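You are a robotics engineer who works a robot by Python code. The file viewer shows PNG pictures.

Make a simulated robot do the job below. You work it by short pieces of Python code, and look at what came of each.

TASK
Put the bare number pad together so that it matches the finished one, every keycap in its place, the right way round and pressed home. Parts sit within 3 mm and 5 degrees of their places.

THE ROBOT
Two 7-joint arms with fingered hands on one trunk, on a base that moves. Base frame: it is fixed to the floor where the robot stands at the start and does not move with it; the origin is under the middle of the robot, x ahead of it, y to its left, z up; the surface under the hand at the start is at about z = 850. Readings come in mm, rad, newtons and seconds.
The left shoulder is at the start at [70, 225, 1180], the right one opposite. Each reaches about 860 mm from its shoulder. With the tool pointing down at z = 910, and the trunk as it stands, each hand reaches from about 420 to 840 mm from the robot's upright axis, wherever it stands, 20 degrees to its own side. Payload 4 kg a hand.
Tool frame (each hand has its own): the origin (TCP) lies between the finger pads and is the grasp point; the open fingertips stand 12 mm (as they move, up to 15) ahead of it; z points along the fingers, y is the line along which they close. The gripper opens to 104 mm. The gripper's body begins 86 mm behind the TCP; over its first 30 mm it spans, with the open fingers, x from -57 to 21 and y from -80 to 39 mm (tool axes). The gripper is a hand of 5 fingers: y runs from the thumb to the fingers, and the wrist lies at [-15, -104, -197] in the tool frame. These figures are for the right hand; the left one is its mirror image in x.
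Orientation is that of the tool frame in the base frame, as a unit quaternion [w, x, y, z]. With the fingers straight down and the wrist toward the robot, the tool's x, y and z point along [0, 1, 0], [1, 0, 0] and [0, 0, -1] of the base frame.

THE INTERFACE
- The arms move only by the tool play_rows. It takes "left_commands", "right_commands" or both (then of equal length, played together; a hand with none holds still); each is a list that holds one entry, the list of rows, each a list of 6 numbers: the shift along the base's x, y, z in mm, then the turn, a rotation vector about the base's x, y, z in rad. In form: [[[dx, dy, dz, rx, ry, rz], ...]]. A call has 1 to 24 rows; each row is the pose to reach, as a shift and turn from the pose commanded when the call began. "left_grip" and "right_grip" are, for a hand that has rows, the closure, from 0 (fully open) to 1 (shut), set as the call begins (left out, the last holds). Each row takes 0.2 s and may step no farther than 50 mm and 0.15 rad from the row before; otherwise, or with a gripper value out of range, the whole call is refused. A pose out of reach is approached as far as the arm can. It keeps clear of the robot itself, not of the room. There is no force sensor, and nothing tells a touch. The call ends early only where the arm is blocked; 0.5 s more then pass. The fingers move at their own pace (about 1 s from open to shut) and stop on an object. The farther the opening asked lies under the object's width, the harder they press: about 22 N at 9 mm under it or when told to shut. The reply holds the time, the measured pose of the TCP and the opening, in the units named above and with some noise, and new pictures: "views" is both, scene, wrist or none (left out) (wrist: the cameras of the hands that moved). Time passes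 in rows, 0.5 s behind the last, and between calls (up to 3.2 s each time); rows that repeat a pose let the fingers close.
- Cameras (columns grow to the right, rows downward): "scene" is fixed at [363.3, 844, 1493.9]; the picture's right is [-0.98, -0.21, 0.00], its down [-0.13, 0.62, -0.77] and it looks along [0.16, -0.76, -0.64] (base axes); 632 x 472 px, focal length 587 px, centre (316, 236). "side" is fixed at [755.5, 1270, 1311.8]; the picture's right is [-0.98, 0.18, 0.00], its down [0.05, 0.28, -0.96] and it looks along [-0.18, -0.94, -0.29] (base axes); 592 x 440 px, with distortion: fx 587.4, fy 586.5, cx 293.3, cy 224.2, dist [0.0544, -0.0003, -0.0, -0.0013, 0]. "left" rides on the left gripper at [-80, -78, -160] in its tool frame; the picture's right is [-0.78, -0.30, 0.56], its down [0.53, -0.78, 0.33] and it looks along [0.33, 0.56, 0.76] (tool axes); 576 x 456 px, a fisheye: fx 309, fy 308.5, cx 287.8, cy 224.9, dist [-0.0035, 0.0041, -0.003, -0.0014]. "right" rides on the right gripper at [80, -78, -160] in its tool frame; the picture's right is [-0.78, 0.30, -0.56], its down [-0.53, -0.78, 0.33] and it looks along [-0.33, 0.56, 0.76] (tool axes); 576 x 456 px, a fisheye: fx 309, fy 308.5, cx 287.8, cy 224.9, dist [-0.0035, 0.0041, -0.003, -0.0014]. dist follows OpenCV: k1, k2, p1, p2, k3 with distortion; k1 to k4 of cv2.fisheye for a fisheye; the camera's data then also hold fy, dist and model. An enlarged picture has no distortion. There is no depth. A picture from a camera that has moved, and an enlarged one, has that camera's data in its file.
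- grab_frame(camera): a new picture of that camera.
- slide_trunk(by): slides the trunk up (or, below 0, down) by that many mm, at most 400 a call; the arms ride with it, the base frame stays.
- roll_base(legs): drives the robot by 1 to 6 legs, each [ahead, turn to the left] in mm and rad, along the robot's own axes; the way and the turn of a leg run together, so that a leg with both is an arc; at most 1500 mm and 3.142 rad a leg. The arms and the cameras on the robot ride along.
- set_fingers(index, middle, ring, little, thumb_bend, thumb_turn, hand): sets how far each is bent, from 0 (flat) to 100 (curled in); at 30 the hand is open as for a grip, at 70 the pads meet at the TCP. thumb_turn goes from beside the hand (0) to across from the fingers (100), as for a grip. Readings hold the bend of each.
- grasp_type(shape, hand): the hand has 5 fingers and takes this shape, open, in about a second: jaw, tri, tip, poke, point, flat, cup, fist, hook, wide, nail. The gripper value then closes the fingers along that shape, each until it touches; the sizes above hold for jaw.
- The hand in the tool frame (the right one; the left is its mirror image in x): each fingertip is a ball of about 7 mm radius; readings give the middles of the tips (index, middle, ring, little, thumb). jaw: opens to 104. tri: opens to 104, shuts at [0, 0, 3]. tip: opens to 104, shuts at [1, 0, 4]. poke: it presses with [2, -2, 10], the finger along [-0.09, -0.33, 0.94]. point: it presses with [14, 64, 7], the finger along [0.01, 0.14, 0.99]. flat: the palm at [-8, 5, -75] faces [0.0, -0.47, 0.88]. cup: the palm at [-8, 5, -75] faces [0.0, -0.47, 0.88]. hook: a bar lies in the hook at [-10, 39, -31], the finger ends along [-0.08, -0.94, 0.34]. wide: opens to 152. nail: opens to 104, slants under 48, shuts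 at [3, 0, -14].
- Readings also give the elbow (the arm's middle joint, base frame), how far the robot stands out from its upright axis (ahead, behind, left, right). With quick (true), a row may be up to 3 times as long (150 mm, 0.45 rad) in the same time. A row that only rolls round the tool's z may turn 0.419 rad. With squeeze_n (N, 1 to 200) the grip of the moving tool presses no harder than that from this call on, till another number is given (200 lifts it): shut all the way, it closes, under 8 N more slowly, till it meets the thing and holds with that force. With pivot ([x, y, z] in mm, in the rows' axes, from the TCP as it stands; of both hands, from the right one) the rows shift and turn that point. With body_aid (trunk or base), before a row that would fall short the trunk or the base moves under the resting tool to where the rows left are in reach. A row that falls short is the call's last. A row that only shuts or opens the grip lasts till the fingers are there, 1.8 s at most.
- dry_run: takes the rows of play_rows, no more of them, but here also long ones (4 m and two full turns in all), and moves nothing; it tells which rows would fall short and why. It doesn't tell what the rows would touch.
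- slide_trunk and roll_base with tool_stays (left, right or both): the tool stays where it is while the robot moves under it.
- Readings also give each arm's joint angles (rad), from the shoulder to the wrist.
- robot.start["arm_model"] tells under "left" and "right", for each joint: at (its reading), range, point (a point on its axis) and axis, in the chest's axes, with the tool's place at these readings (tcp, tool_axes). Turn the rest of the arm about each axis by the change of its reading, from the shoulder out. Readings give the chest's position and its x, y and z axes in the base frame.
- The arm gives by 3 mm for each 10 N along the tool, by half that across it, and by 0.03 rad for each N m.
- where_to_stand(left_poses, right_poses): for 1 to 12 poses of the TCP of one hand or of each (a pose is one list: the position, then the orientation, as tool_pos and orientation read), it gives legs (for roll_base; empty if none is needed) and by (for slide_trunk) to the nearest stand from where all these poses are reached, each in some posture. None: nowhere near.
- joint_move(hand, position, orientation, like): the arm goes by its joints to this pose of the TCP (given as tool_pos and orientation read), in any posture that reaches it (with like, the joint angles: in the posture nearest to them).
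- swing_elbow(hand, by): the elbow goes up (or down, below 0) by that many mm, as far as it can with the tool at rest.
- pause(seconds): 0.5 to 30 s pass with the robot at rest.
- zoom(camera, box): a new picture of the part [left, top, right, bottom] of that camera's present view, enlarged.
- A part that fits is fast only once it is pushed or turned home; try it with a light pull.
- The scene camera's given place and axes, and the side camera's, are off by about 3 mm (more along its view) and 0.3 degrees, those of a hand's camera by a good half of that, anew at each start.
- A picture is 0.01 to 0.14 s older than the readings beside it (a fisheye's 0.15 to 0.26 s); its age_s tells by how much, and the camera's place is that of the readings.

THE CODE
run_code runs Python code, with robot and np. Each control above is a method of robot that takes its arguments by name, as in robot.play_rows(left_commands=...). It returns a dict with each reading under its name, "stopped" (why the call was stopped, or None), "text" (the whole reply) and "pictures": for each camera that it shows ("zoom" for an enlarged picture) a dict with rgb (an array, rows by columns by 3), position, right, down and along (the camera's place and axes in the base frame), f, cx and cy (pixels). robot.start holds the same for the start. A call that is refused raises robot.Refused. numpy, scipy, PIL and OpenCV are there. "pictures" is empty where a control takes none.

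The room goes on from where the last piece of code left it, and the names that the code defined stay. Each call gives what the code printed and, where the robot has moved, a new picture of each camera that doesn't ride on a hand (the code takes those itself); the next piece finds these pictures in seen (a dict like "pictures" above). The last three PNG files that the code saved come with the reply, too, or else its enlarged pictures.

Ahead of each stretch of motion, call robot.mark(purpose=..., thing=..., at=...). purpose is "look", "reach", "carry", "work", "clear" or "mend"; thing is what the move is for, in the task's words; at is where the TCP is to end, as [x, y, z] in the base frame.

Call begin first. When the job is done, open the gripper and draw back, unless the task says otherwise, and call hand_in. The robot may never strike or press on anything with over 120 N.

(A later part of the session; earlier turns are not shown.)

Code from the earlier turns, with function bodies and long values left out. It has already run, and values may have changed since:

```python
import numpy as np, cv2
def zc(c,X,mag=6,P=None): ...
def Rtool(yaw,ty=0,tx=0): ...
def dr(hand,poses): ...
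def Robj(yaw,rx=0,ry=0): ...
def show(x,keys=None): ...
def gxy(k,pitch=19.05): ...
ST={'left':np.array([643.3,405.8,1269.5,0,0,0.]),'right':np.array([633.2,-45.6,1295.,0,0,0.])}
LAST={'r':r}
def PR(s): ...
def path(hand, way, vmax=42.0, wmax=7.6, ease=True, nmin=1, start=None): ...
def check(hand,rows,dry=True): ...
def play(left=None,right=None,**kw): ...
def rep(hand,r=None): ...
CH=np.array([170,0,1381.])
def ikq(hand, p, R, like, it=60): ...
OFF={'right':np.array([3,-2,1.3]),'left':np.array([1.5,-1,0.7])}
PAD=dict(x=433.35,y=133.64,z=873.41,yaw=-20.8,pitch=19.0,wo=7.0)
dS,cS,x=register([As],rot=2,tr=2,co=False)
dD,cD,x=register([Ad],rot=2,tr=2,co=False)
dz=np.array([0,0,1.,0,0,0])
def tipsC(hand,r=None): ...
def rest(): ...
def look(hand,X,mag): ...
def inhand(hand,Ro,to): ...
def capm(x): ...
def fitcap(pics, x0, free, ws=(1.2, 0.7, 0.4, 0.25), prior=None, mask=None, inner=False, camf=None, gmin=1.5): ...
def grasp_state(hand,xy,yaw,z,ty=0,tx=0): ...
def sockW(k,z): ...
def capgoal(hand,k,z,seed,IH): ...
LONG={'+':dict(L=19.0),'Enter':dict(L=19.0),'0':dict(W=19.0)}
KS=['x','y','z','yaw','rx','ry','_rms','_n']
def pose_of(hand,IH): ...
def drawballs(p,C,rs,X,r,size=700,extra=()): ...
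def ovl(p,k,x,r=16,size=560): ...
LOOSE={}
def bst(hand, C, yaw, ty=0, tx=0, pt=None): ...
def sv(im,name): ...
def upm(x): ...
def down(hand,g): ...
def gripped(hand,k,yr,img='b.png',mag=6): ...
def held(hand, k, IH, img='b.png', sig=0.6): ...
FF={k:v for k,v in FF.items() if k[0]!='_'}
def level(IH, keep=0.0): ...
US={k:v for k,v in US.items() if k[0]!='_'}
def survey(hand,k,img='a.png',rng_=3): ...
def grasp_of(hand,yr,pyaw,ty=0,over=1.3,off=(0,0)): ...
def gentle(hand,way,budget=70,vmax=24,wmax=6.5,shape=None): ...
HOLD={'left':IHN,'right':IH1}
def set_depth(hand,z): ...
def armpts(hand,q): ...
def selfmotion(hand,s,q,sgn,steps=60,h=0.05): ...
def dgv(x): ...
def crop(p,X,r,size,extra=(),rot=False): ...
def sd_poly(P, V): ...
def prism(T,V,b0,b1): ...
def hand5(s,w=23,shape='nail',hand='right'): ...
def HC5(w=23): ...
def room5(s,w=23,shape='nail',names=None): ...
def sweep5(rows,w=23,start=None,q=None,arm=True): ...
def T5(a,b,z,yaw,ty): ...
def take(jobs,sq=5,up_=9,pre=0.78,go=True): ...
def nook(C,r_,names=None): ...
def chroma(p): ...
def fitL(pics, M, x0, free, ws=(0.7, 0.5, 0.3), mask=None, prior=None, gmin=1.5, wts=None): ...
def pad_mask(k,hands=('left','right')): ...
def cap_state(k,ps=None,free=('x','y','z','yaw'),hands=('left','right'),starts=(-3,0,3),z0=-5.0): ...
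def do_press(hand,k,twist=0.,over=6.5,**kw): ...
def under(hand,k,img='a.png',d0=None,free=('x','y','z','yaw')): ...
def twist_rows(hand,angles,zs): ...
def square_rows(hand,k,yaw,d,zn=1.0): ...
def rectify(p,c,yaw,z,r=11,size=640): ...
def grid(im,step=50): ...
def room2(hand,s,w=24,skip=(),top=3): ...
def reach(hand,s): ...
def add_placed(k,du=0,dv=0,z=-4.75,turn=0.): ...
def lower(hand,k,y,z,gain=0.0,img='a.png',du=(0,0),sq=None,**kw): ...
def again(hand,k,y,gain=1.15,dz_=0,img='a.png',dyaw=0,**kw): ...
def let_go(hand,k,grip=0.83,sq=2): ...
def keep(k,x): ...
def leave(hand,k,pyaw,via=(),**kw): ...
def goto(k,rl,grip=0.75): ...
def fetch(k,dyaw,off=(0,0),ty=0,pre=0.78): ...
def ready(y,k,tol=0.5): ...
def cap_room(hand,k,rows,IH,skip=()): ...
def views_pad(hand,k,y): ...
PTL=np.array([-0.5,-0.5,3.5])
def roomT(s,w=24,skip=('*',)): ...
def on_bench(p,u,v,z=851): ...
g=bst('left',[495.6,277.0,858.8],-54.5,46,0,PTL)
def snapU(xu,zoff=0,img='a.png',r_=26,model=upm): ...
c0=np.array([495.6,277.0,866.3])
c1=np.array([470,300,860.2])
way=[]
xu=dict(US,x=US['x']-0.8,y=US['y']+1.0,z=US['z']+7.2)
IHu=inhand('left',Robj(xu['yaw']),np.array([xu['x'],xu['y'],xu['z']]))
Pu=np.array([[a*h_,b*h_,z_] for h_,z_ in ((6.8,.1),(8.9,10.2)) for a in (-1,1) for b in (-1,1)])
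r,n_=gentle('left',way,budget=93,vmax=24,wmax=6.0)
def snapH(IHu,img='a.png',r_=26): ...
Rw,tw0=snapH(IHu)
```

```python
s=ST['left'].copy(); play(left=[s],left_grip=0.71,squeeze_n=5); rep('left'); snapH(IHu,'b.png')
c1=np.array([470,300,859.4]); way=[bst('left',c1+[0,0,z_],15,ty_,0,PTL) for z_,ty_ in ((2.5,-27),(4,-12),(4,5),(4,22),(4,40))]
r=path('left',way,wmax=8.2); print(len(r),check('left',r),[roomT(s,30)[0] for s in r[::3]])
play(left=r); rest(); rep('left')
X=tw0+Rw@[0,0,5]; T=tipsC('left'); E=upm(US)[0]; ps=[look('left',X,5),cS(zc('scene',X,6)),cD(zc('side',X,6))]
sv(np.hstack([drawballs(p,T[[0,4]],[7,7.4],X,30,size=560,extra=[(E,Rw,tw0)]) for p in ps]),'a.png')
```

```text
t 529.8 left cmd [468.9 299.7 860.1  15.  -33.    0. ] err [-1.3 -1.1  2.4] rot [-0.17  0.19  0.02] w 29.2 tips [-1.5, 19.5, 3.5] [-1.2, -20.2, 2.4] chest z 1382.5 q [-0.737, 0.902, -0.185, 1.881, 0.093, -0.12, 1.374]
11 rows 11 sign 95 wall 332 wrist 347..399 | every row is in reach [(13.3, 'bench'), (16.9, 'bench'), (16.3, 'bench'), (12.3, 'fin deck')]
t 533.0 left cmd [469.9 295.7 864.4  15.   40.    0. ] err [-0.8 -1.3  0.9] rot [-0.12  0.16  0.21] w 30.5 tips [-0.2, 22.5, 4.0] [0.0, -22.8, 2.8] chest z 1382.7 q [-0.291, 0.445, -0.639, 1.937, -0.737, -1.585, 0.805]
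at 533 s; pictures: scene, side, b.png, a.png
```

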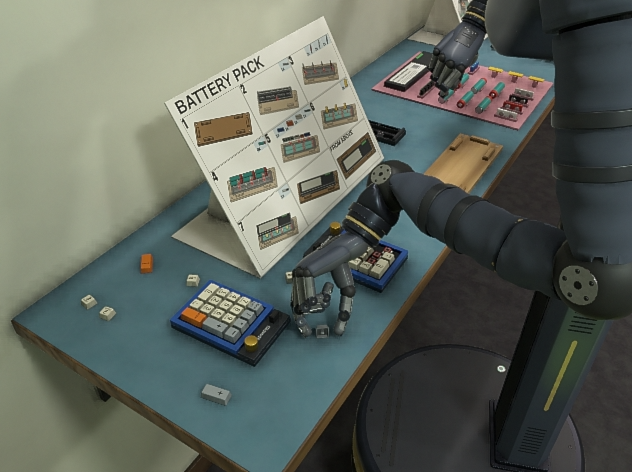

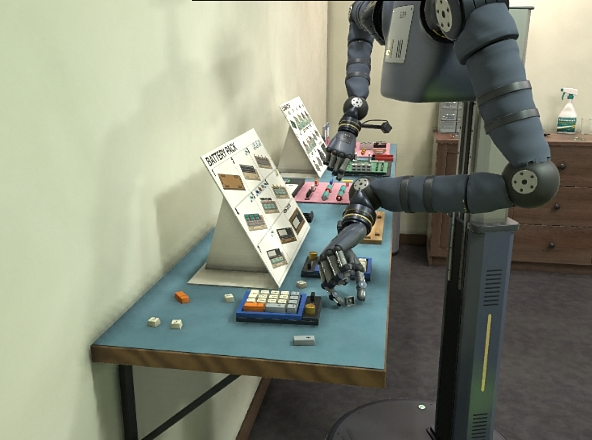

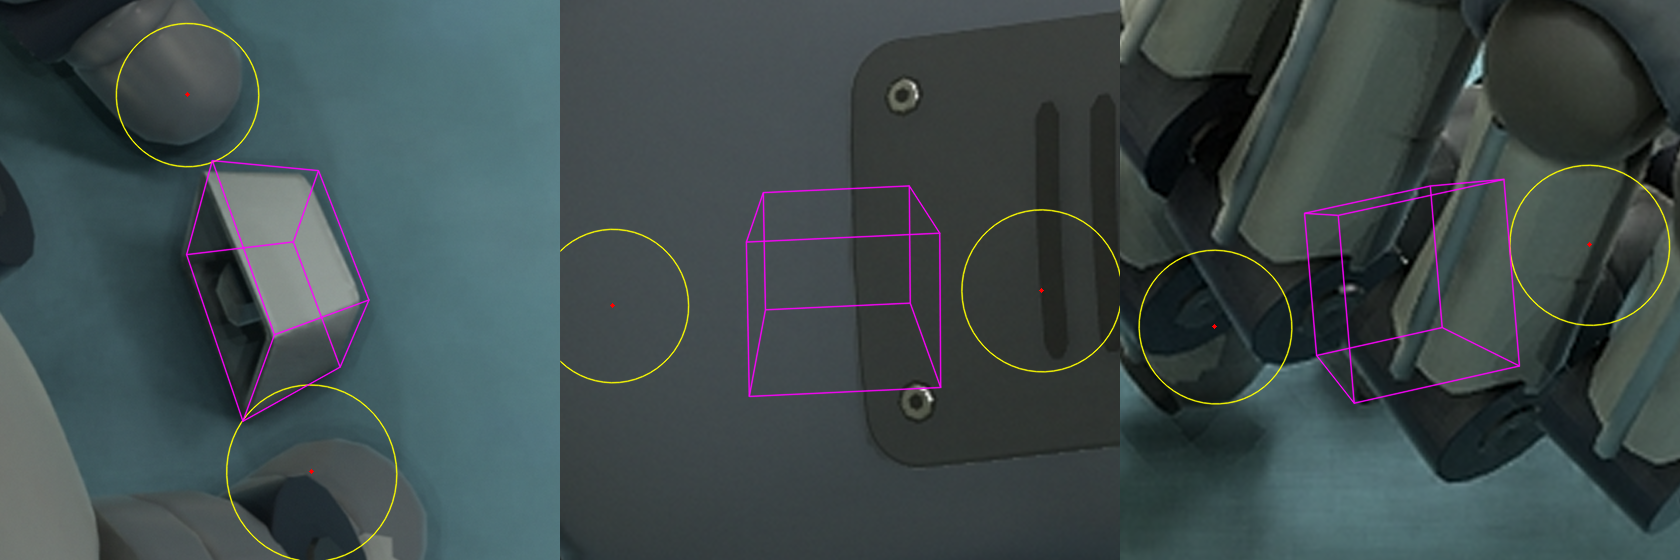

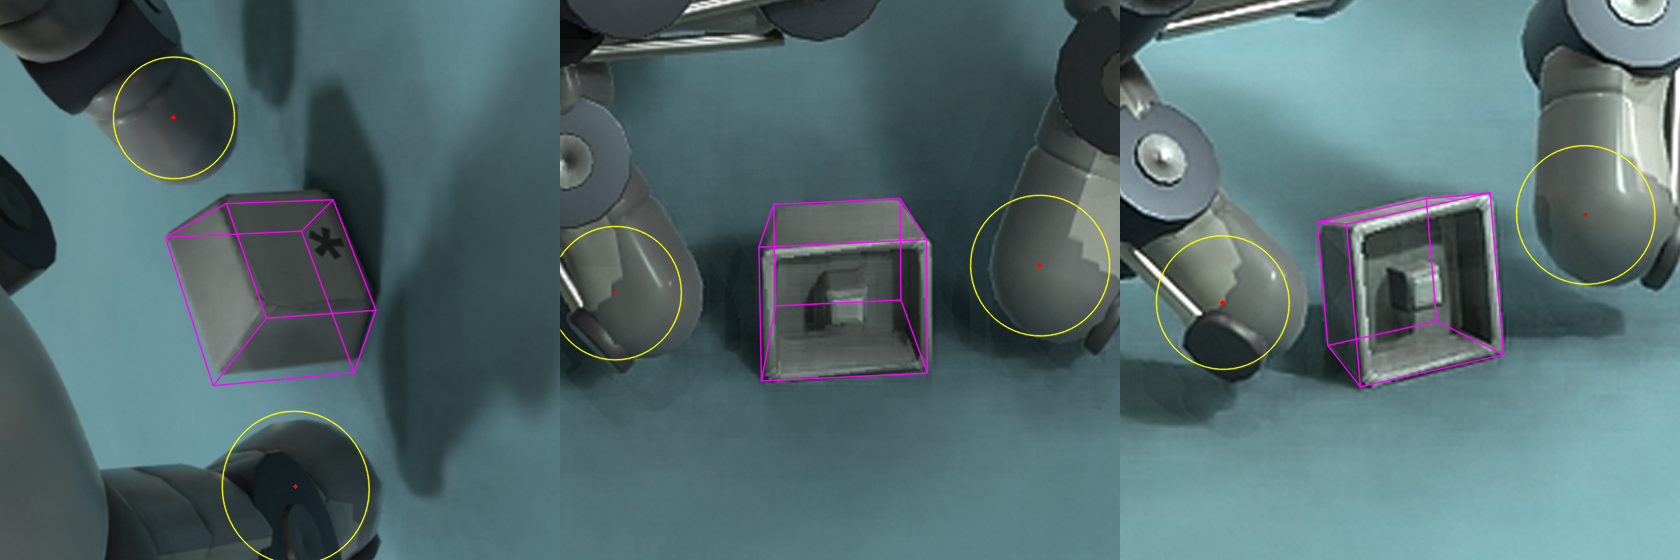

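```python
c1=np.array([470.3,298.9,859.3]); g=bst('left',c1,15,41,0,PTL); robot.mark(purpose='mend',thing='keycap *',at=[float(v) for v in g[:3]])
play(left=[g+1.2*dz,g],left_grip=0.75); rep('left'); play(left=[g],left_grip=1.0,squeeze_n=5); rep('left')
IHv2=inhand('left',Rw,tw0+[-0.0,0,0]); snapH(IHv2,'b.png')
play(left=[g+2.5*dz,g+6*dz]); rep('left'); snapH(IHv2)
way=[]
for f in np.linspace(0,1,9)[1:]:
    c=c1.copy(); c[2]=np.interp(f,[0,.15,.7,1],[865.3,866.3,865.5,860.4]); fa=min(1,f/0.96); way.append(bst('left',c,15+12*fa,41-87*fa,0,PTL))
r,n_=gentle('left',way,budget=93,vmax=24,wmax=6.0); print(check('left',r))
for s in r[::3].tolist()+[r[-1].tolist()]:
    s=np.array(s); p,R=PR(s); print(s.round(1),roomT(s,16)[:2],round(((Pu@IHv2[0].T+IHv2[1])@R.T+p-OFF['left'])[:,2].min()-851,1),round(np.degrees(np.arccos(-(R@IHv2[0])[2,2]))))
```

```text
t 533.8 left cmd [470.3 294.5 860.3  15.   41.    0. ] err [-0.7 -1.9  1.1] rot [-0.07  0.03  0.2 ] w 28.0 tips [0.5, 19.2, 4.2] [0.2, -21.5, 3.2] chest z 1382.7 q [-0.281, 0.433, -0.649, 1.911, -0.756, -1.588, 0.806]
t 534.5 left cmd [470.3 294.5 860.3  15.   41.    0. ] err [-0.6 -1.9  1.1] rot [-0.07  0.03  0.2 ] w 26.2 tips [-1.4, 17.5, 3.7] [-1.0, -17.0, 1.7] chest z 1382.7 q [-0.281, 0.433, -0.649, 1.911, -0.756, -1.588, 0.806]
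t 535.6 left cmd [470.3 294.5 866.3  15.   41.    0. ] err [-0.9 -1.3  0.5] rot [-0.25 -0.02  0.28] w 17.0 tips [-0.3, 13.5, 3.7] [0.1, -15.8, 2.3] chest z 1382.7 q [-0.284, 0.435, -0.646, 1.932, -0.754, -1.602, 0.792]
gentle: rows 42 in 2 calls; bias [-1. -5. 89.]
rows 42 sign 95 wall 332 wrist 344..432 | every row is in reach
[470.2 294.6 866.4  15.2  39.9   0. ] [(15.8, 'bench'), (16.3, 'fin deck')] 6.6 100
[470.2 294.9 867.2  16.1  33.4   0. ] [(17.3, 'bench'), (19.2, 'fin deck')] 6.8 93
[470.1 295.3 867.5  16.9  26.9   0. ] [(18.2, 'bench'), (21.3, 'fin deck')] 6.6 87
[470.  295.7 867.6  17.8  20.4   0. ] [(18.8, 'bench'), (23.1, 'fin deck')] 6.3 80
[469.9 296.1 867.6  18.7  13.8   0. ] [(19.2, 'bench'), (24.8, 'fin deck')] 6.1 74
[469.7 296.5 867.5  19.7   7.2   0. ] [(19.4, 'bench'), (26.3, 'fin deck')] 6.0 67
[469.6 296.8 867.4  20.6   0.4   0. ] [(19.4, 'bench'), (27.6, 'fin deck')] 6.0 60
[469.5 297.1 867.3  21.1  -3.4   0. ] [(19.4, 'bench'), (28.3, 'fin deck')] 6.1 57
[469.3 297.4 867.1  22.1 -10.3   0. ] [(19.2, 'bench'), (29.6, 'fin deck')] 6.3 50
[469.1 297.8 866.8  23.  -17.1   0. ] [(18.7, 'bench'), (30.6, 'fin deck')] 6.5 43
[469.  298.1 866.   23.9 -23.7   0. ] [(17.7, 'bench'), (31.5, 'fin deck')] 6.5 36
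[468.8 298.4 865.   24.8 -30.2   0. ] [(16.2, 'bench'), (32.3, 'fin deck')] 6.3 30
[468.6 298.7 863.4  25.7 -36.8   0. ] [(14.2, 'bench'), (32.9, 'fin deck')] 5.7 23
[468.5 298.9 861.4  26.6 -43.4   0. ] [(6.1, 'bench'), (33.6, 'fin deck')] 4.8 17
[468.4 299.  860.5  27.  -46.    0. ] [(2.2, 'bench'), (33.6, 'fin deck')] 4.4 14
at 536 s; pictures: scene, side, b.png, a.png
```

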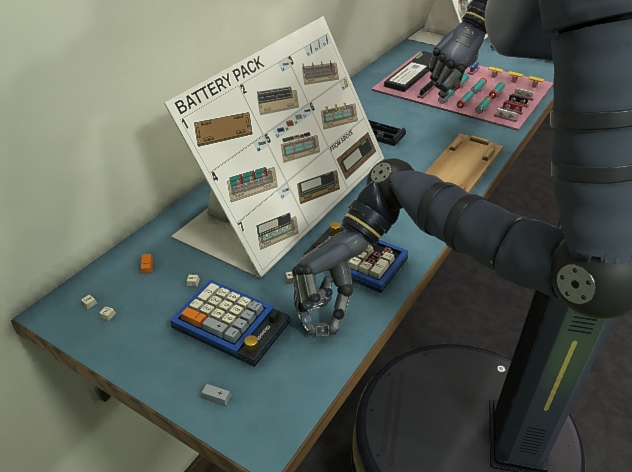

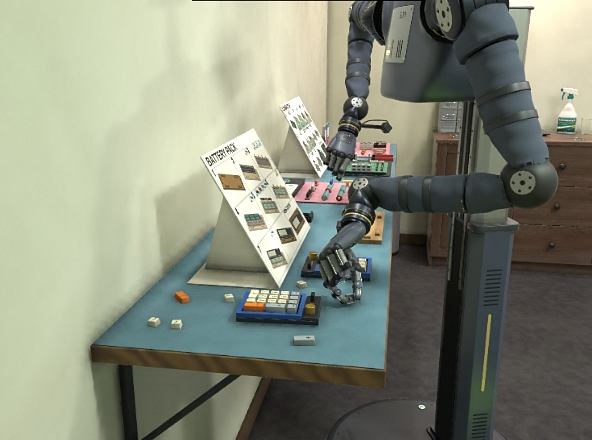

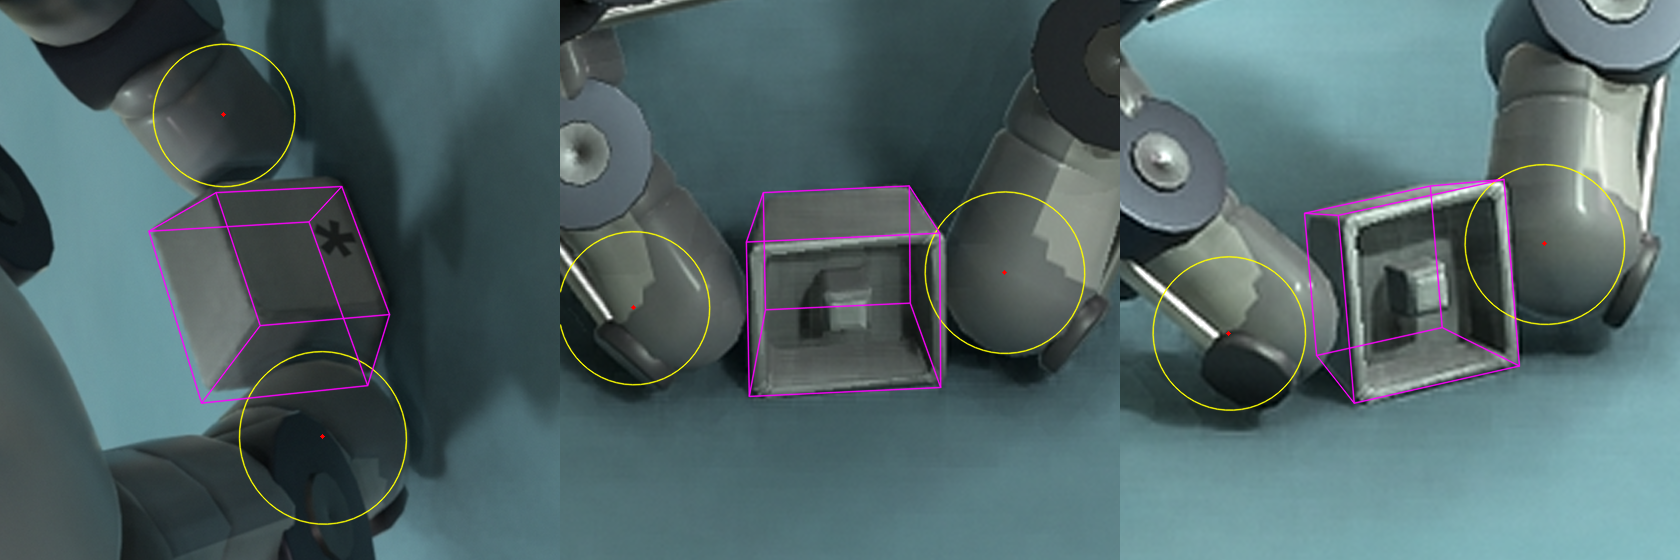

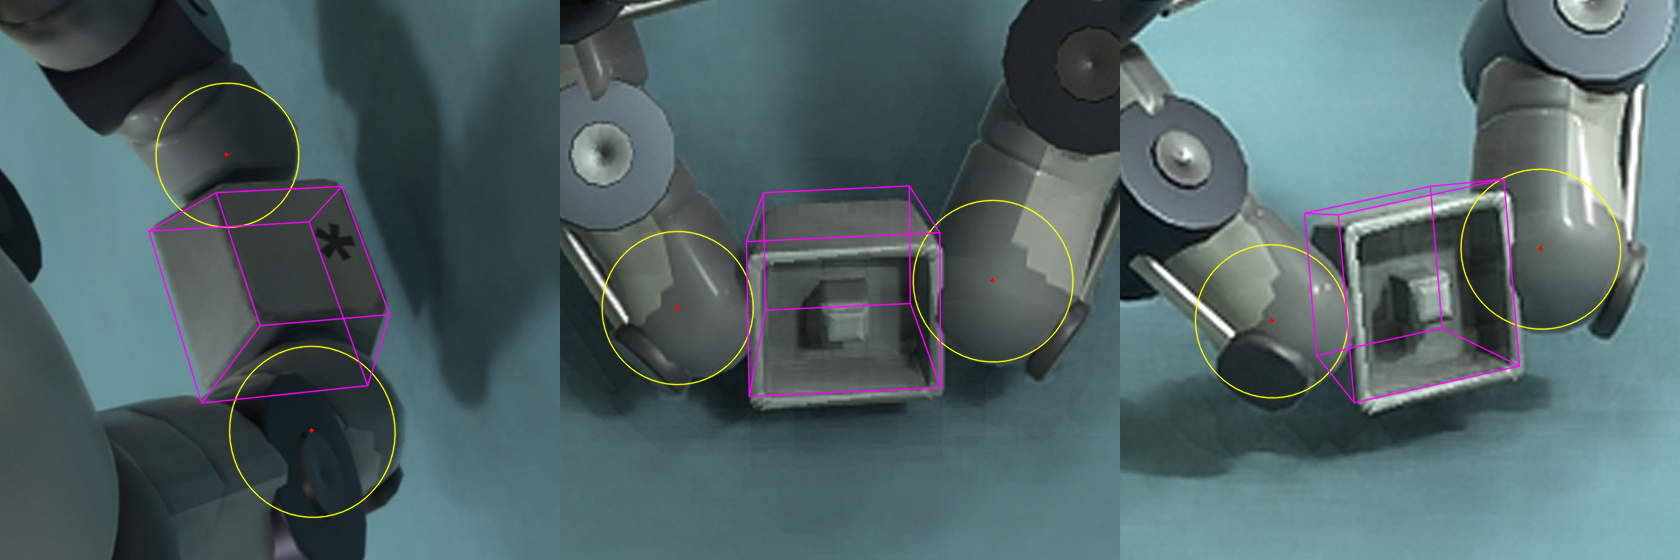

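```python
way=[]
for f in np.linspace(0,1,9)[1:]:
    c=c1.copy(); c[2]=np.interp(f,[0,.15,.65,1],[865.3,866.0,865.0,860.2]); fa=min(1,f/0.97); way.append(bst('left',c,15+12*fa,41-83*fa,0,PTL))
r,n_=gentle('left',way,budget=165,vmax=24,wmax=6.0,shape=(1,24)); print(check('left',r),roomT(r[-1],16))
robot.mark(purpose='mend',thing='keycap *',at=[float(v) for v in r[-1][:3]]); play(left=r); rep('left'); Rw2,tw2=snapH(IHv2)
```

```text
gentle: rows 24 in 1 calls; bias [ -3.  -8. 140.]
rows 24 sign 96 wall 332 wrist 344..420 | every row is in reach [(6.9, 'bench'), (33.6, 'fin deck'), (44.5, 'fin dongle')]
t 540.9 left cmd [468.5 298.9 860.5  27.  -42.    0. ] err [-0.3 -1.5  1.5] rot [-0.03 -0.04  0.09] w 16.5 tips [-1.2, 14.6, 3.0] [-0.6, -13.1, 1.8] chest z 1382.3 q [-0.794, 0.695, -0.068, 1.843, 0.016, -0.031, 1.485]
at 541 s; pictures: scene, side, a.png
```

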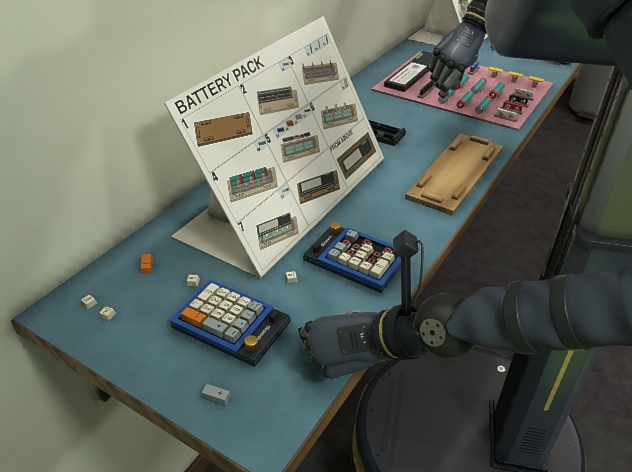

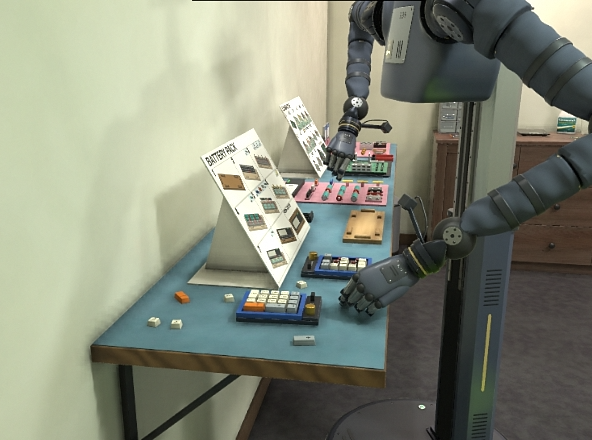

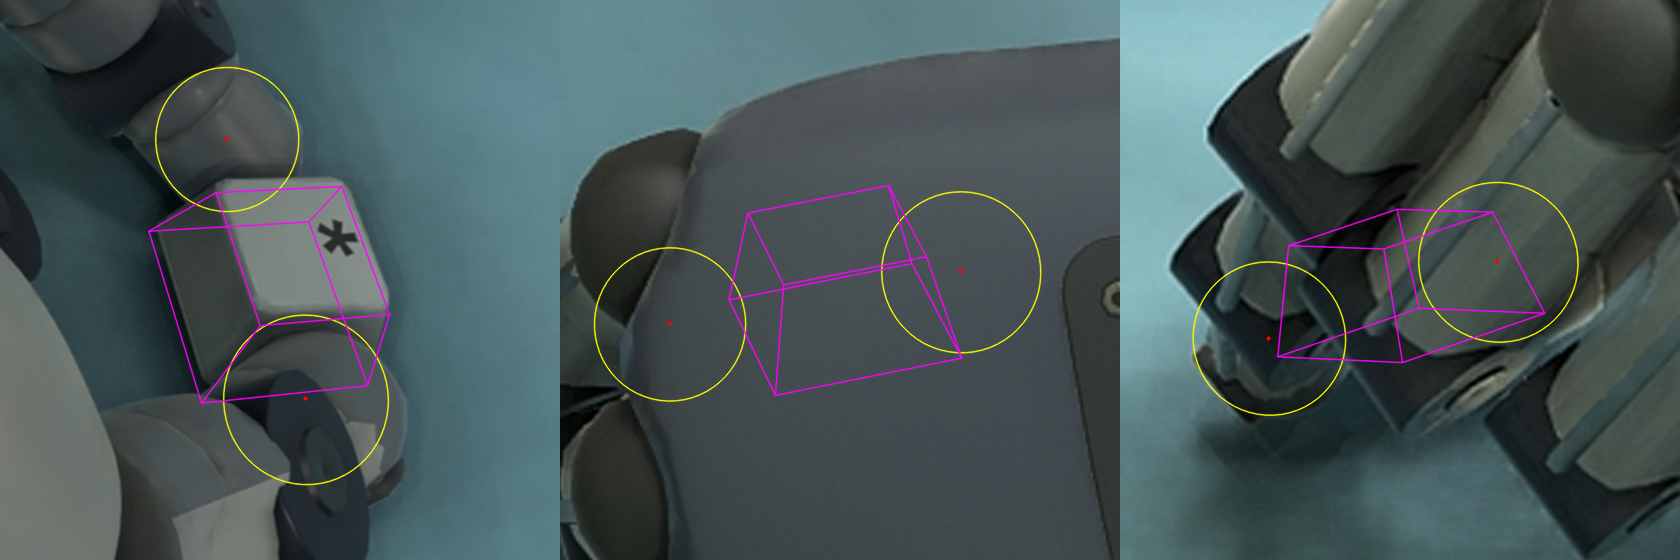

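```python
s=ST['left'].copy(); robot.mark(purpose='mend',thing='keycap *',at=[float(v) for v in s[:3]]); play(left=[s],left_grip=0.68,squeeze_n=5); rep('left')
x0=dict(LOOSE['*'],x=470.,y=298.,z=850.85,yaw=-63.); X=np.array([470,298,856.]); Cz=look('left',X,5); best=None
for dx_ in (-3,0,3):
  for dy_ in (-4,0,4):
    y=fitcap([Cz],dict(x0,x=x0['x']+dx_,y=x0['y']+dy_),['x','y','yaw'],ws=(2.5,1.5,.8,.4,.25))
    if best is None or sum(y['_n'])/(y['_rms']+.05)>sum(best['_n'])/(best['_rms']+.05): best=y
print(show(best,KS[:4]),best['_n'],best['_rms'])
Xf=sockW('*',PAD['z'])*0+np.r_[FF['x'],FF['y'],878]+Robj(FF['yaw'])@[*gxy('*',19.0),0]
sv(np.hstack([drawballs(Cz,[],[],X,28,size=560,extra=[capm(best)]),crop(cS(zc('scene',Xf,6)),Xf,28,560)]),'a.png')
```

```text
t 542.4 left cmd [468.5 298.9 860.5  27.  -42.    0. ] err [-0.1 -1.5  1.9] rot [-0.09 -0.   -0.04] w 33.4 tips [0.3, 23.6, 3.8] [0.4, -25.6, 2.9] chest z 1382.3 q [-0.796, 0.696, -0.068, 1.845, 0.016, -0.033, 1.485]
{'x': 469.32, 'y': 299.22, 'z': 850.85, 'yaw': -63.83} [106] 0.07876337831305884
at 542 s; pictures: scene, side, a.png
```

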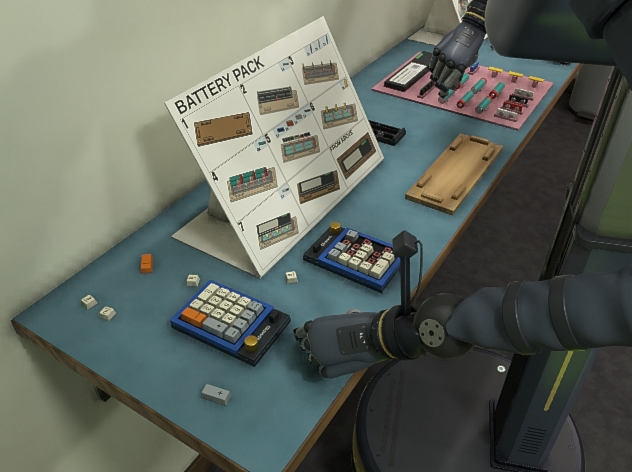

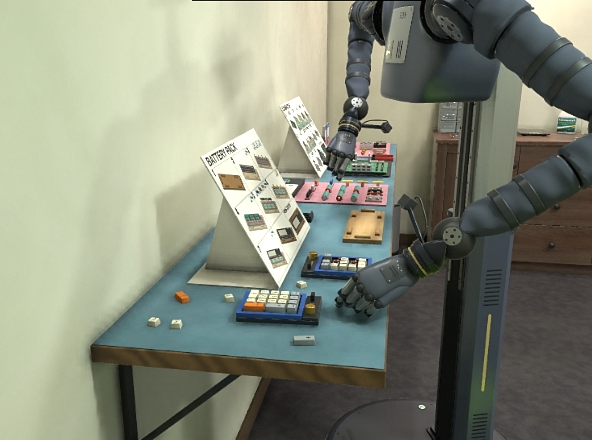

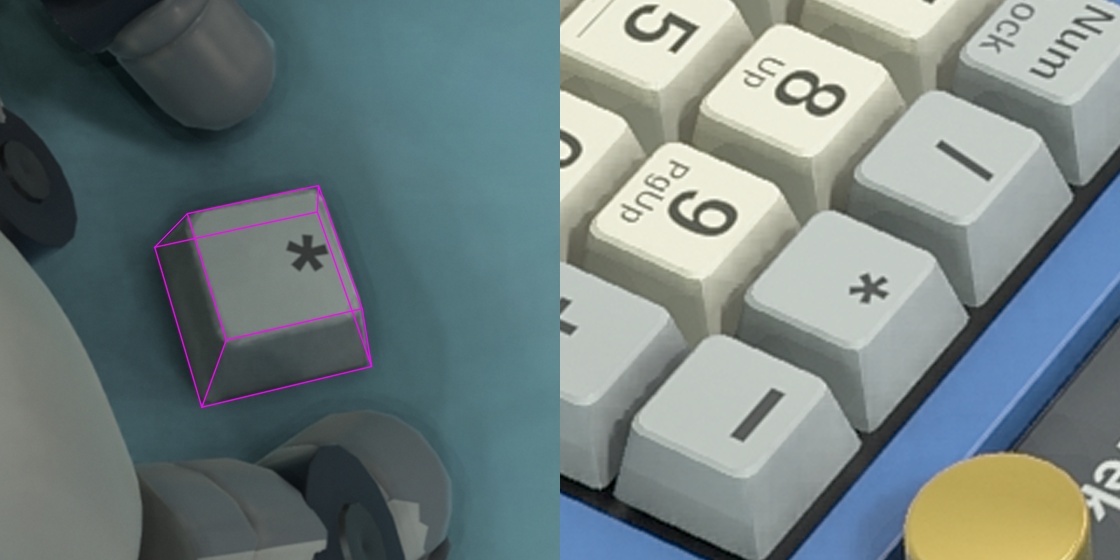

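```python
LOOSE['*'].update(x=best['x']-0.5,y=best['y']-1.2,z=850.85,yaw=best['yaw'])
c=[LOOSE['*']['x'],LOOSE['*']['y']]; gh=grasp_state('left',np.array(c),-64,860.,0); hv=gh+20*dz
way=[bst('left',[*c,873],24,-36,0,PTL),bst('left',[*c,879],-8,-18,0,PTL),hv]; r=path('left',way,wmax=8.2); print(len(r),check('left',r)); print([roomT(s,34,skip=())[0] for s in r]); print(roomT(hv,104,skip=()),room2('left',hv,104),room2('left',gh,24))
assert min(roomT(s,34,skip=())[0][0] for s in r)>3
robot.mark(purpose='reach',thing='keycap *',at=[float(v) for v in gh[:3]]); play(left=r,squeeze_n=200); LAST['r']=robot.grasp_type(shape='nail',hand='left'); rep('left')
play(left=[hv+(gh-hv)*f for f in (0.05,0.2,0.45,0.7,0.9,1)],left_grip=0.77); rest(); rep('left')
yr=survey('left','*',img='b.png'); g=grasp_of('left',yr,yr['yaw'],over=2.5); print(g.round(1),(g-ST['left']).round(1),room2('left',g,w=24,skip=('*',)))
```

```text
15 rows 15 sign 113 wall 333 wrist 380..404 | every row is in reach
[(9.6, '*'), (12.8, '*'), (13.9, '*'), (14.4, '*'), (14.5, '*'), (14.3, '*'), (14.0, '*'), (14.0, '*'), (14.1, '*'), (14.4, '*'), (14.9, '*'), (15.4, '*'), (15.8, '*'), (15.9, '*'), (15.9, '*')]
[(32.1, 'bench'), (36.9, 'fin dongle'), (38.4, 'fin deck')] [(36.9, 'fin dongle'), (43.7, 'fin deck'), (45.0, '*')] [(9.9, '*'), (21.4, 'fin dongle'), (24.5, 'fin deck')]
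t 546.9 left cmd [470.8 295.9 880.  -64.    0.    0. ] err [-0.6 -1.1  1.1] rot [-0.11 -0.03  0.35] w 96.0 tips [-0.2, 55.3, 3.4] [0.2, -59.6, 3.5] chest z 1382.7 q [1.391, 1.236, -2.548, 1.918, 0.908, 0.066, -0.058]
t 549.1 left cmd [470.8 295.9 860.  -64.    0.    0. ] err [ 0.1 -1.4  2. ] rot [-0.11 -0.03  0.35] w 23.4 tips [-1.2, 19.3, -13.7] [-1.7, -20.3, -14.7] chest z 1382.7 q [1.253, 1.211, -2.435, 1.857, 0.923, 0.082, -0.087]
* {'x': 470.3, 'y': 300.82, 'yaw': -64.05, '_rms': 0.05, '_n': [68]} free z 847.57 0.043
fixed cameras {'x': 468.82, 'y': 298.02, 'z': 850.85, 'yaw': -63.83} -> hand {'x': 471.77, 'y': 300.09, 'z': 849.02, 'yaw': -64.05} legend points 65
[473.7 298.  839.  -64.    0.    0. ] [  3.    2.1 -21.   -0.    0.    0. ] [(4.5, 'fin deck'), (8.5, 'fin dongle'), (27.5, 'fin frame')]
at 549 s; pictures: scene, side, b.png
```

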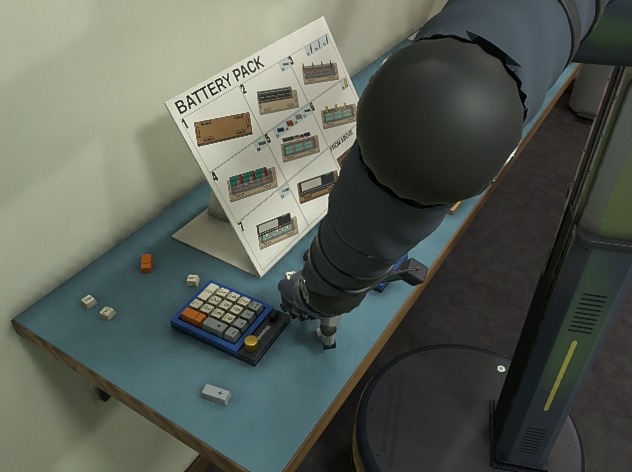

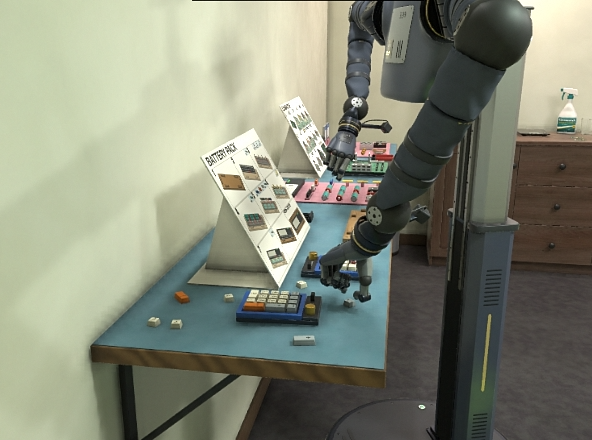

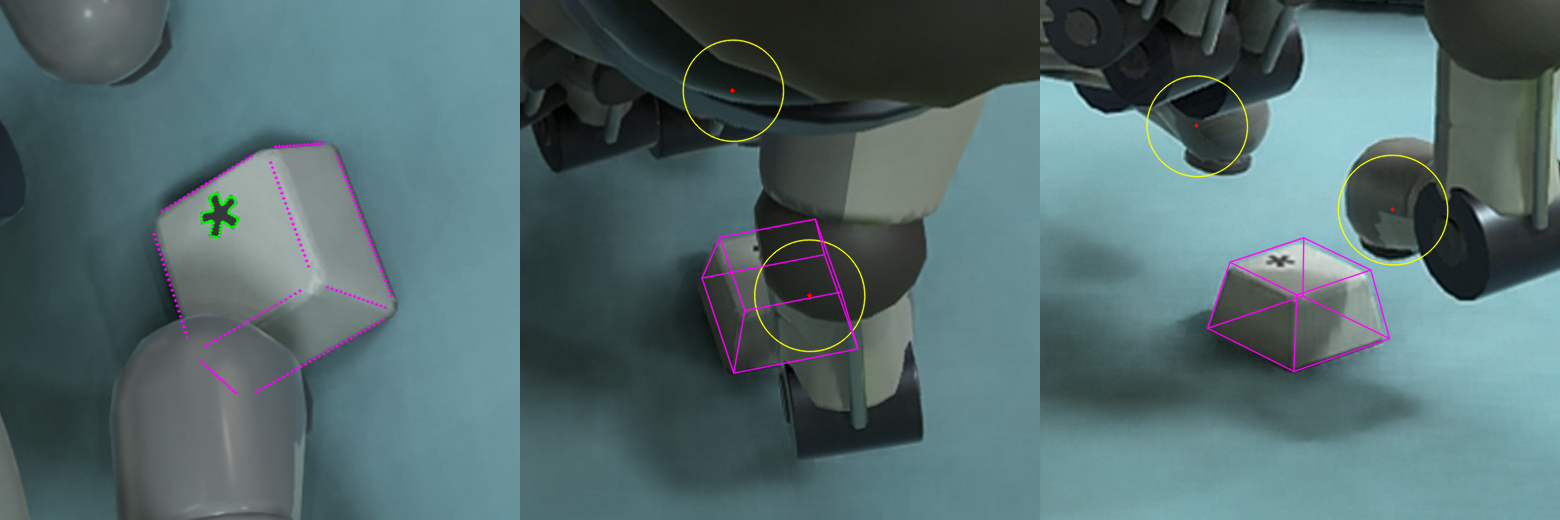

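```python
print(LAST['r']['left_elbow'] if 'left_elbow' in LAST['r'] else [k for k in LAST['r'] if 'elbow' in k])
IHp=(Rtool(0).T@Robj(0),np.array([-2.5,-1.8,-5.6])); hvp=capgoal('left','*',PAD['z']+9,[-20,0,0],IHp); print(hvp.round(1))
r=path('left',[np.r_[475,280,876,-60,0,0],np.r_[472,200,882,-40,0,0],hvp],vmax=20,wmax=5); print(dr('left',[PR(s) for s in r])[:3])
q=np.array(LAST['r']['left_joint angles'])
for s in r: q,e=ikq('left',*PR(s),q,it=30); print(s.round(0)[:4],q.round(2))
```

```text
[353.4, 526.1, 1326.8]
[468.3 110.5 874.8 -20.1   0.    0. ]
['every row is in reach', 'left fingertips at the last pose, as now bent (base frame): [[485.0, 101.0, 890.0], [467.0, 119.0, 924.0], [470.0, 135.0, 932.0], [473.0, 147.0, 938.0], [448.0, 114.0, 891.0]]']
[473. 291. 867. -63.] [ 1.24  1.23 -2.39  1.88  0.93  0.04 -0.09]
[475. 279. 876. -60.] [ 1.    1.29 -2.08  1.94  0.81 -0.07  0.01]
[475. 261. 879. -55.] [ 0.68  1.3  -1.72  2.    0.5  -0.19  0.33]
[474. 242. 881. -50.] [ 0.5   1.27 -1.53  2.05  0.28 -0.3   0.56]
[473. 223. 882. -46.] [ 0.39  1.23 -1.43  2.09  0.14 -0.42  0.73]
[472. 204. 882. -41.] [ 0.32  1.17 -1.37  2.12  0.05 -0.53  0.85]
[471. 186. 882. -37.] [ 0.27  1.11 -1.33  2.14 -0.02 -0.65  0.93]
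[471. 167. 881. -32.] [ 0.24  1.04 -1.31  2.16 -0.08 -0.76  1.  ]
[470. 148. 880. -28.] [ 0.2   0.97 -1.29  2.16 -0.13 -0.87  1.05]
[469. 129. 877. -24.] [ 0.18  0.89 -1.28  2.15 -0.17 -0.97  1.1 ]
[469. 116. 876. -21.] [ 0.16  0.83 -1.27  2.14 -0.2  -1.04  1.12]
[468. 110. 875. -20.] [ 0.15  0.8  -1.27  2.14 -0.22 -1.06  1.14]
at 549 s; pictures: scene, side
```

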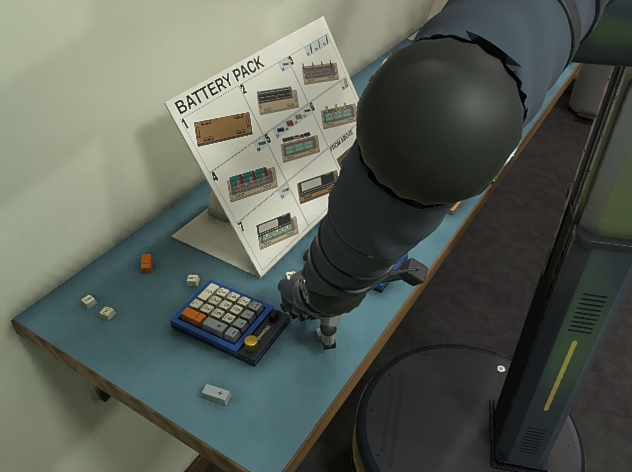

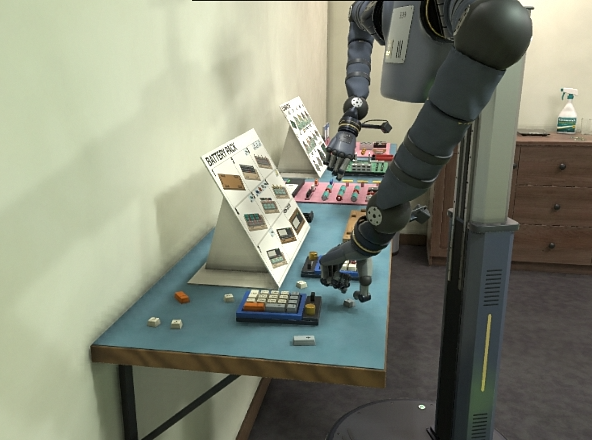

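```python
q=np.array(LAST['r']['left_joint angles']); Qs=selfmotion('left',ST['left'],q,+1,steps=110,h=0.06)
for q_ in Qs[::6]: print(q_.round(2),(armpts('left',q_)[3]).round(0))
print(armpts('left',q)[3].round(0),CH)
```

```text
[ 1.26  1.21 -2.44  1.85  0.88  0.08 -0.04] [ 359.  528. 1327.]
[ 1.21  1.22 -2.38  1.85  0.62  0.07  0.2 ] [ 352.  530. 1324.]
[ 1.18  1.24 -2.33  1.85  0.36  0.06  0.44] [ 348.  532. 1322.]
[ 1.15  1.24 -2.29  1.85  0.11  0.06  0.69] [ 344.  533. 1320.]
[ 1.12  1.25 -2.25  1.85 -0.15  0.06  0.94] [ 340.  533. 1318.]
[ 1.08  1.26 -2.21  1.85 -0.4   0.06  1.18] [ 336.  534. 1316.]
[ 1.03  1.27 -2.15  1.85 -0.66  0.07  1.43] [ 332.  535. 1314.]
[ 0.96  1.28 -2.06  1.85 -0.91  0.09  1.66] [ 325.  536. 1310.]
[ 0.84  1.3  -1.91  1.85 -1.13  0.12  1.86] [ 315.  538. 1305.]
[ 0.65  1.31 -1.69  1.85 -1.29  0.17  1.98] [ 301.  538. 1297.]
[ 0.44  1.31 -1.44  1.85 -1.4   0.23  2.05] [ 286.  538. 1288.]
[ 0.22  1.29 -1.18  1.85 -1.48  0.29  2.08] [ 270.  537. 1277.]
[-0.    1.26 -0.91  1.85 -1.54  0.37  2.1 ] [ 252.  534. 1264.]
[-0.2   1.19 -0.64  1.85 -1.61  0.47  2.1 ] [ 229.  526. 1246.]
[-0.35  1.07 -0.39  1.85 -1.69  0.61  2.07] [ 200.  511. 1220.]
[-0.44  0.9  -0.17  1.85 -1.79  0.8   2.02] [ 169.  481. 1185.]
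[-0.47  0.7   0.01  1.85 -1.89  1.    1.95] [ 144.  438. 1148.]
[-0.45  0.5   0.16  1.85 -2.    1.2   1.86] [ 133.  385. 1113.]
[-0.39  0.3   0.31  1.85 -2.12  1.4   1.76] [ 137.  327. 1084.]
[ 357.  529. 1327.] [ 170.    0. 1381.]
at 549 s; pictures: none, as the robot has not moved
```

```python
def take2(k,yr,g,pre=None,up_=11,sq=5):
    robot.mark(purpose='reach',thing='keycap '+k,at=[float(v) for v in g[:3]]); e0=LAST['r']['left_tool_pos'][2]-ST['left'][2]
    play(left=down('left',g),**({'left_grip':pre} if pre else {})); rep('left'); e=LAST['r']['left_tool_pos'][2]-g[2]
    if e<1.7:
        g=g-(2.6-e)*dz; play(left=[g]); rep('left')
    play(left=[g,g,g],left_grip=1.0,squeeze_n=sq); rep('left'); y1,IH=gripped('left',k,dict(yr,z=yr['z']-1.5),img=None)
    if LAST['r']['left_grip_width']>17.9+LONG.get(k,{}).get('L',0): rest(); rep('left')
    robot.mark(purpose='carry',thing='keycap '+k,at=[float(v) for v in (g+up_*dz)[:3]]); play(left=[g+0.4*up_*dz,g+up_*dz]); rep('left')
    sc,J=held('left',k,(IH[0],np.array([-2.7,-1.6,-5.6])),img=None); y_=pose_of('left',J); Xh=np.array([y_['x'],y_['y'],y_['z']+6])
    sv(np.hstack([ovl(look('left',Xh,6),k,y_,24 if k not in LONG else 30,560)]+[drawballs(p,[],[],Xh,26 if k not in LONG else 34,size=560) for p in (cS(zc('scene',Xh,6)),cD(zc('side',Xh,6)))]),'a.png')
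    HOLD['left']=level(J); set_depth('left',-5.6); print(HOLD['left'][1].round(2)); return g
g=take2('*',yr,g)
```

```text
t 550.2 left cmd [473.7 298.  839.  -64.    0.    0. ] err [ 0.1 -2.4  4.6] rot [-0.09 -0.14  0.4 ] w 23.9 tips [-3.1, 19.1, -14.6] [-1.7, -20.3, -14.7] chest z 1382.8 q [1.171, 1.166, -2.384, 1.784, 0.935, 0.119, -0.094]
t 551.3 left cmd [473.7 298.  839.  -64.    0.    0. ] err [-0.4 -3.6  3. ] rot [-0.28 -0.3   0.4 ] w 15.8 tips [-3.3, 13.5, -15.4] [-3.1, -14.6, -16.2] chest z 1382.0 q [1.168, 1.164, -2.381, 1.784, 0.937, 0.12, -0.094]
gripped 40 {'x': 470.88, 'y': 300.36, 'z': 847.52, 'yaw': -64.37, 'rx': -2.12, 'ry': 1.11, '_rms': 0.02, '_n': [134]} [-3.58 -1.43 -6.5 ]
t 552.2 left cmd [473.7 298.  850.  -64.    0.    0. ] err [-0.8 -1.6  1.1] rot [-0.09 -0.14  0.4 ] w 14.1 tips [-3.2, 14.5, -14.1] [-3.2, -15.0, -14.9] chest z 1382.1 q [1.218, 1.187, -2.417, 1.819, 0.92, 0.103, -0.079]
held 40 {'x': 472.61, 'y': 299.04, 'z': 855.97, 'yaw': -63.37, 'rx': -1.81, 'ry': -0.69, '_rms': 0.04, '_n': [143]} [-2.6   0.51 -3.94] w 14.1
[-3.51 -0.4  -5.6 ]
at 552 s; pictures: scene, side, a.png
```

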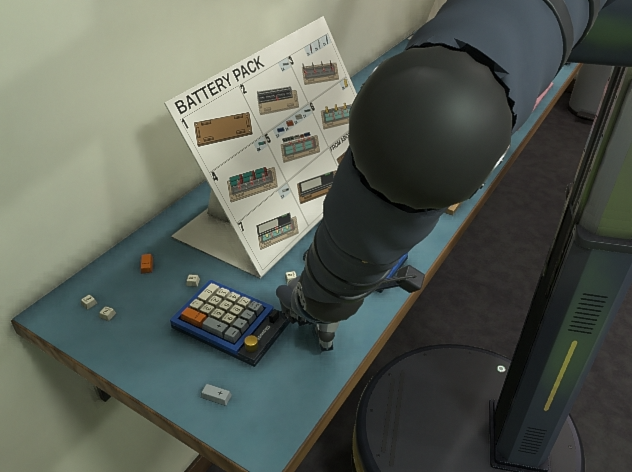

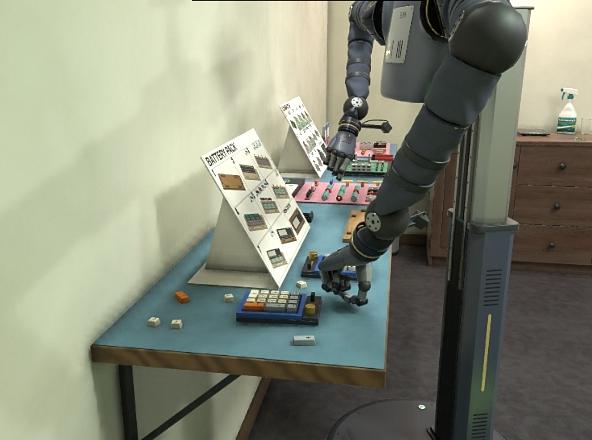

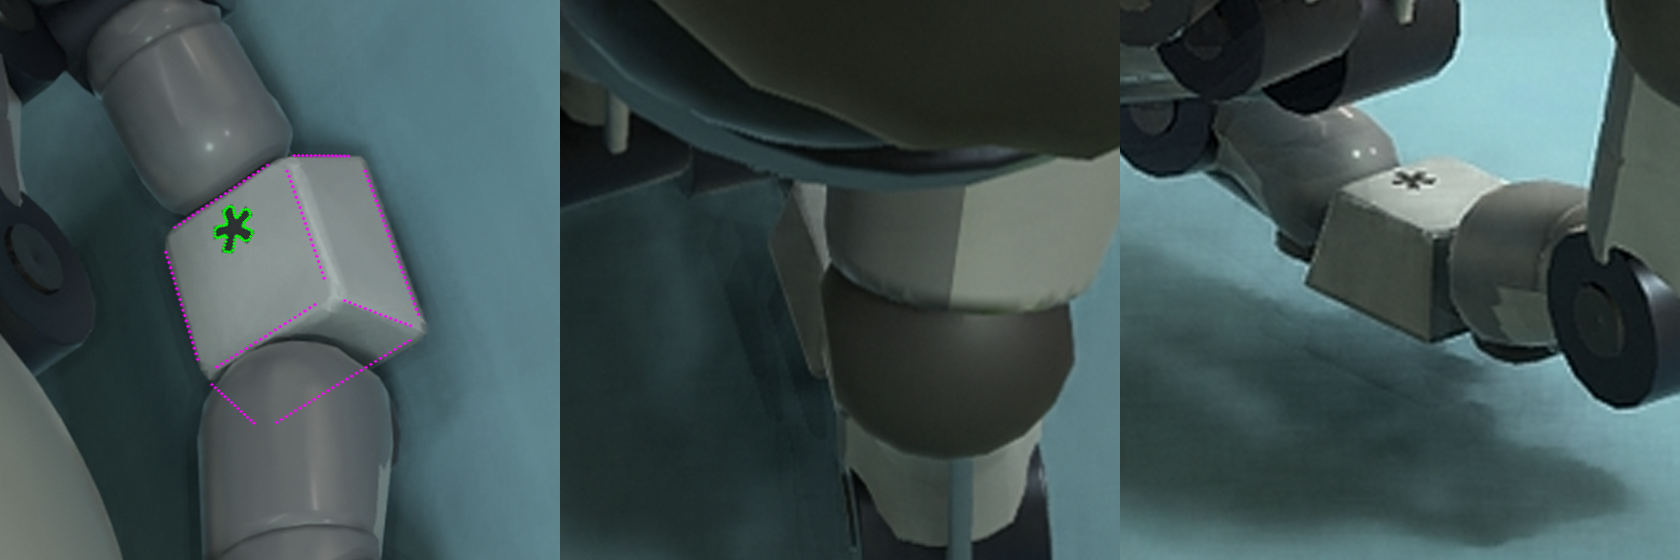

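```python
rest(); rep('left'); sc,J=held('left','*',HOLD['left'],img=None); y_=pose_of('left',J); Xh=np.array([y_['x'],y_['y'],y_['z']+6])
sv(np.hstack([ovl(look('left',Xh,6),'*',y_,24,560),drawballs(cD(zc('side',Xh,6)),[],[],Xh,26,size=560)]),'a.png')
```

```text
t 552.7 left cmd [473.7 298.  850.  -64.    0.    0. ] err [-0.5 -1.4  0.9] rot [-0.09 -0.14  0.4 ] w 14.1 tips [-3.2, 14.5, -14.1] [-3.2, -15.0, -14.9] chest z 1382.6 q [1.22, 1.187, -2.417, 1.819, 0.92, 0.105, -0.079]
held 40 {'x': 472.49, 'y': 299.12, 'z': 856.06, 'yaw': -63.34, 'rx': -1.85, 'ry': -0.73, '_rms': 0.03, '_n': [144]} [-2.68  0.39 -4.04] w 14.1
at 553 s; pictures: scene, side, a.png
```

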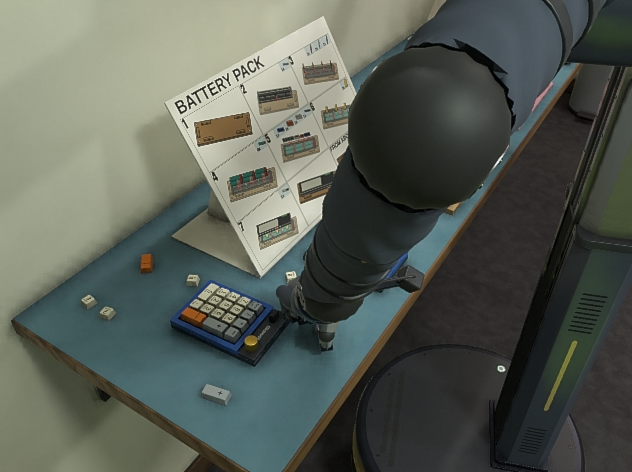

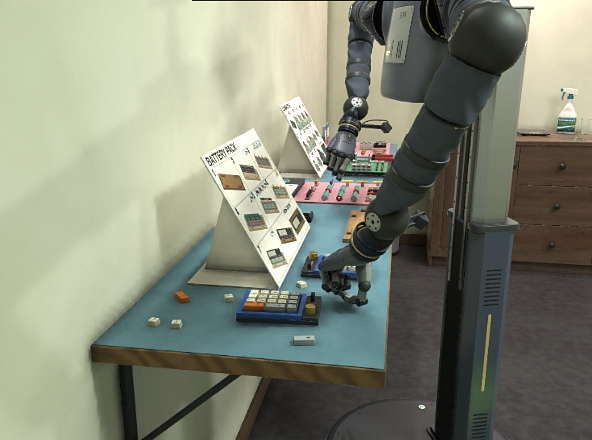

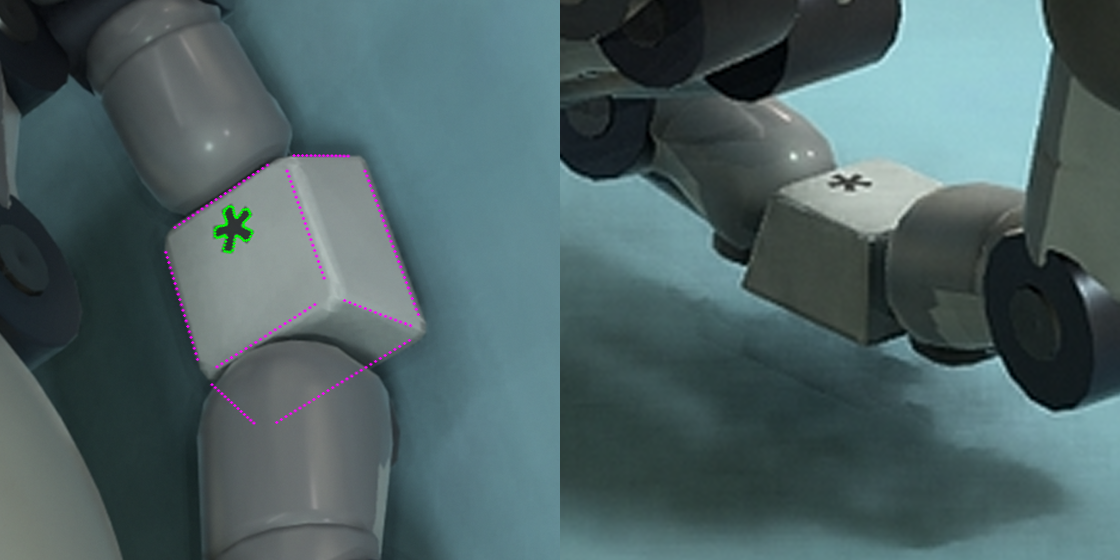

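```python
play(left=[ST['left']],left_grip=1.0,squeeze_n=5.5); rep('left'); sc,J=held('left','*',HOLD['left'],img=None); y_=pose_of('left',J); Xh=np.array([y_['x'],y_['y'],y_['z']+6])
sv(np.hstack([ovl(look('left',Xh,6),'*',y_,24,560),drawballs(cD(zc('side',Xh,6)),[],[],Xh,26,size=560)]),'a.png')
```

```text
t 552.9 left cmd [473.7 298.  850.  -64.    0.    0. ] err [-0.4 -1.5  0.9] rot [-0.09 -0.14  0.4 ] w 14.1 tips [-3.2, 14.5, -14.1] [-3.2, -15.0, -14.9] chest z 1382.6 q [1.22, 1.187, -2.417, 1.819, 0.92, 0.105, -0.079]
held 40 {'x': 472.48, 'y': 299.12, 'z': 856.06, 'yaw': -63.31, 'rx': -1.89, 'ry': -0.71, '_rms': 0.03, '_n': [145]} [-2.68  0.38 -4.04] w 14.1
at 553 s; pictures: scene, side, a.png
```

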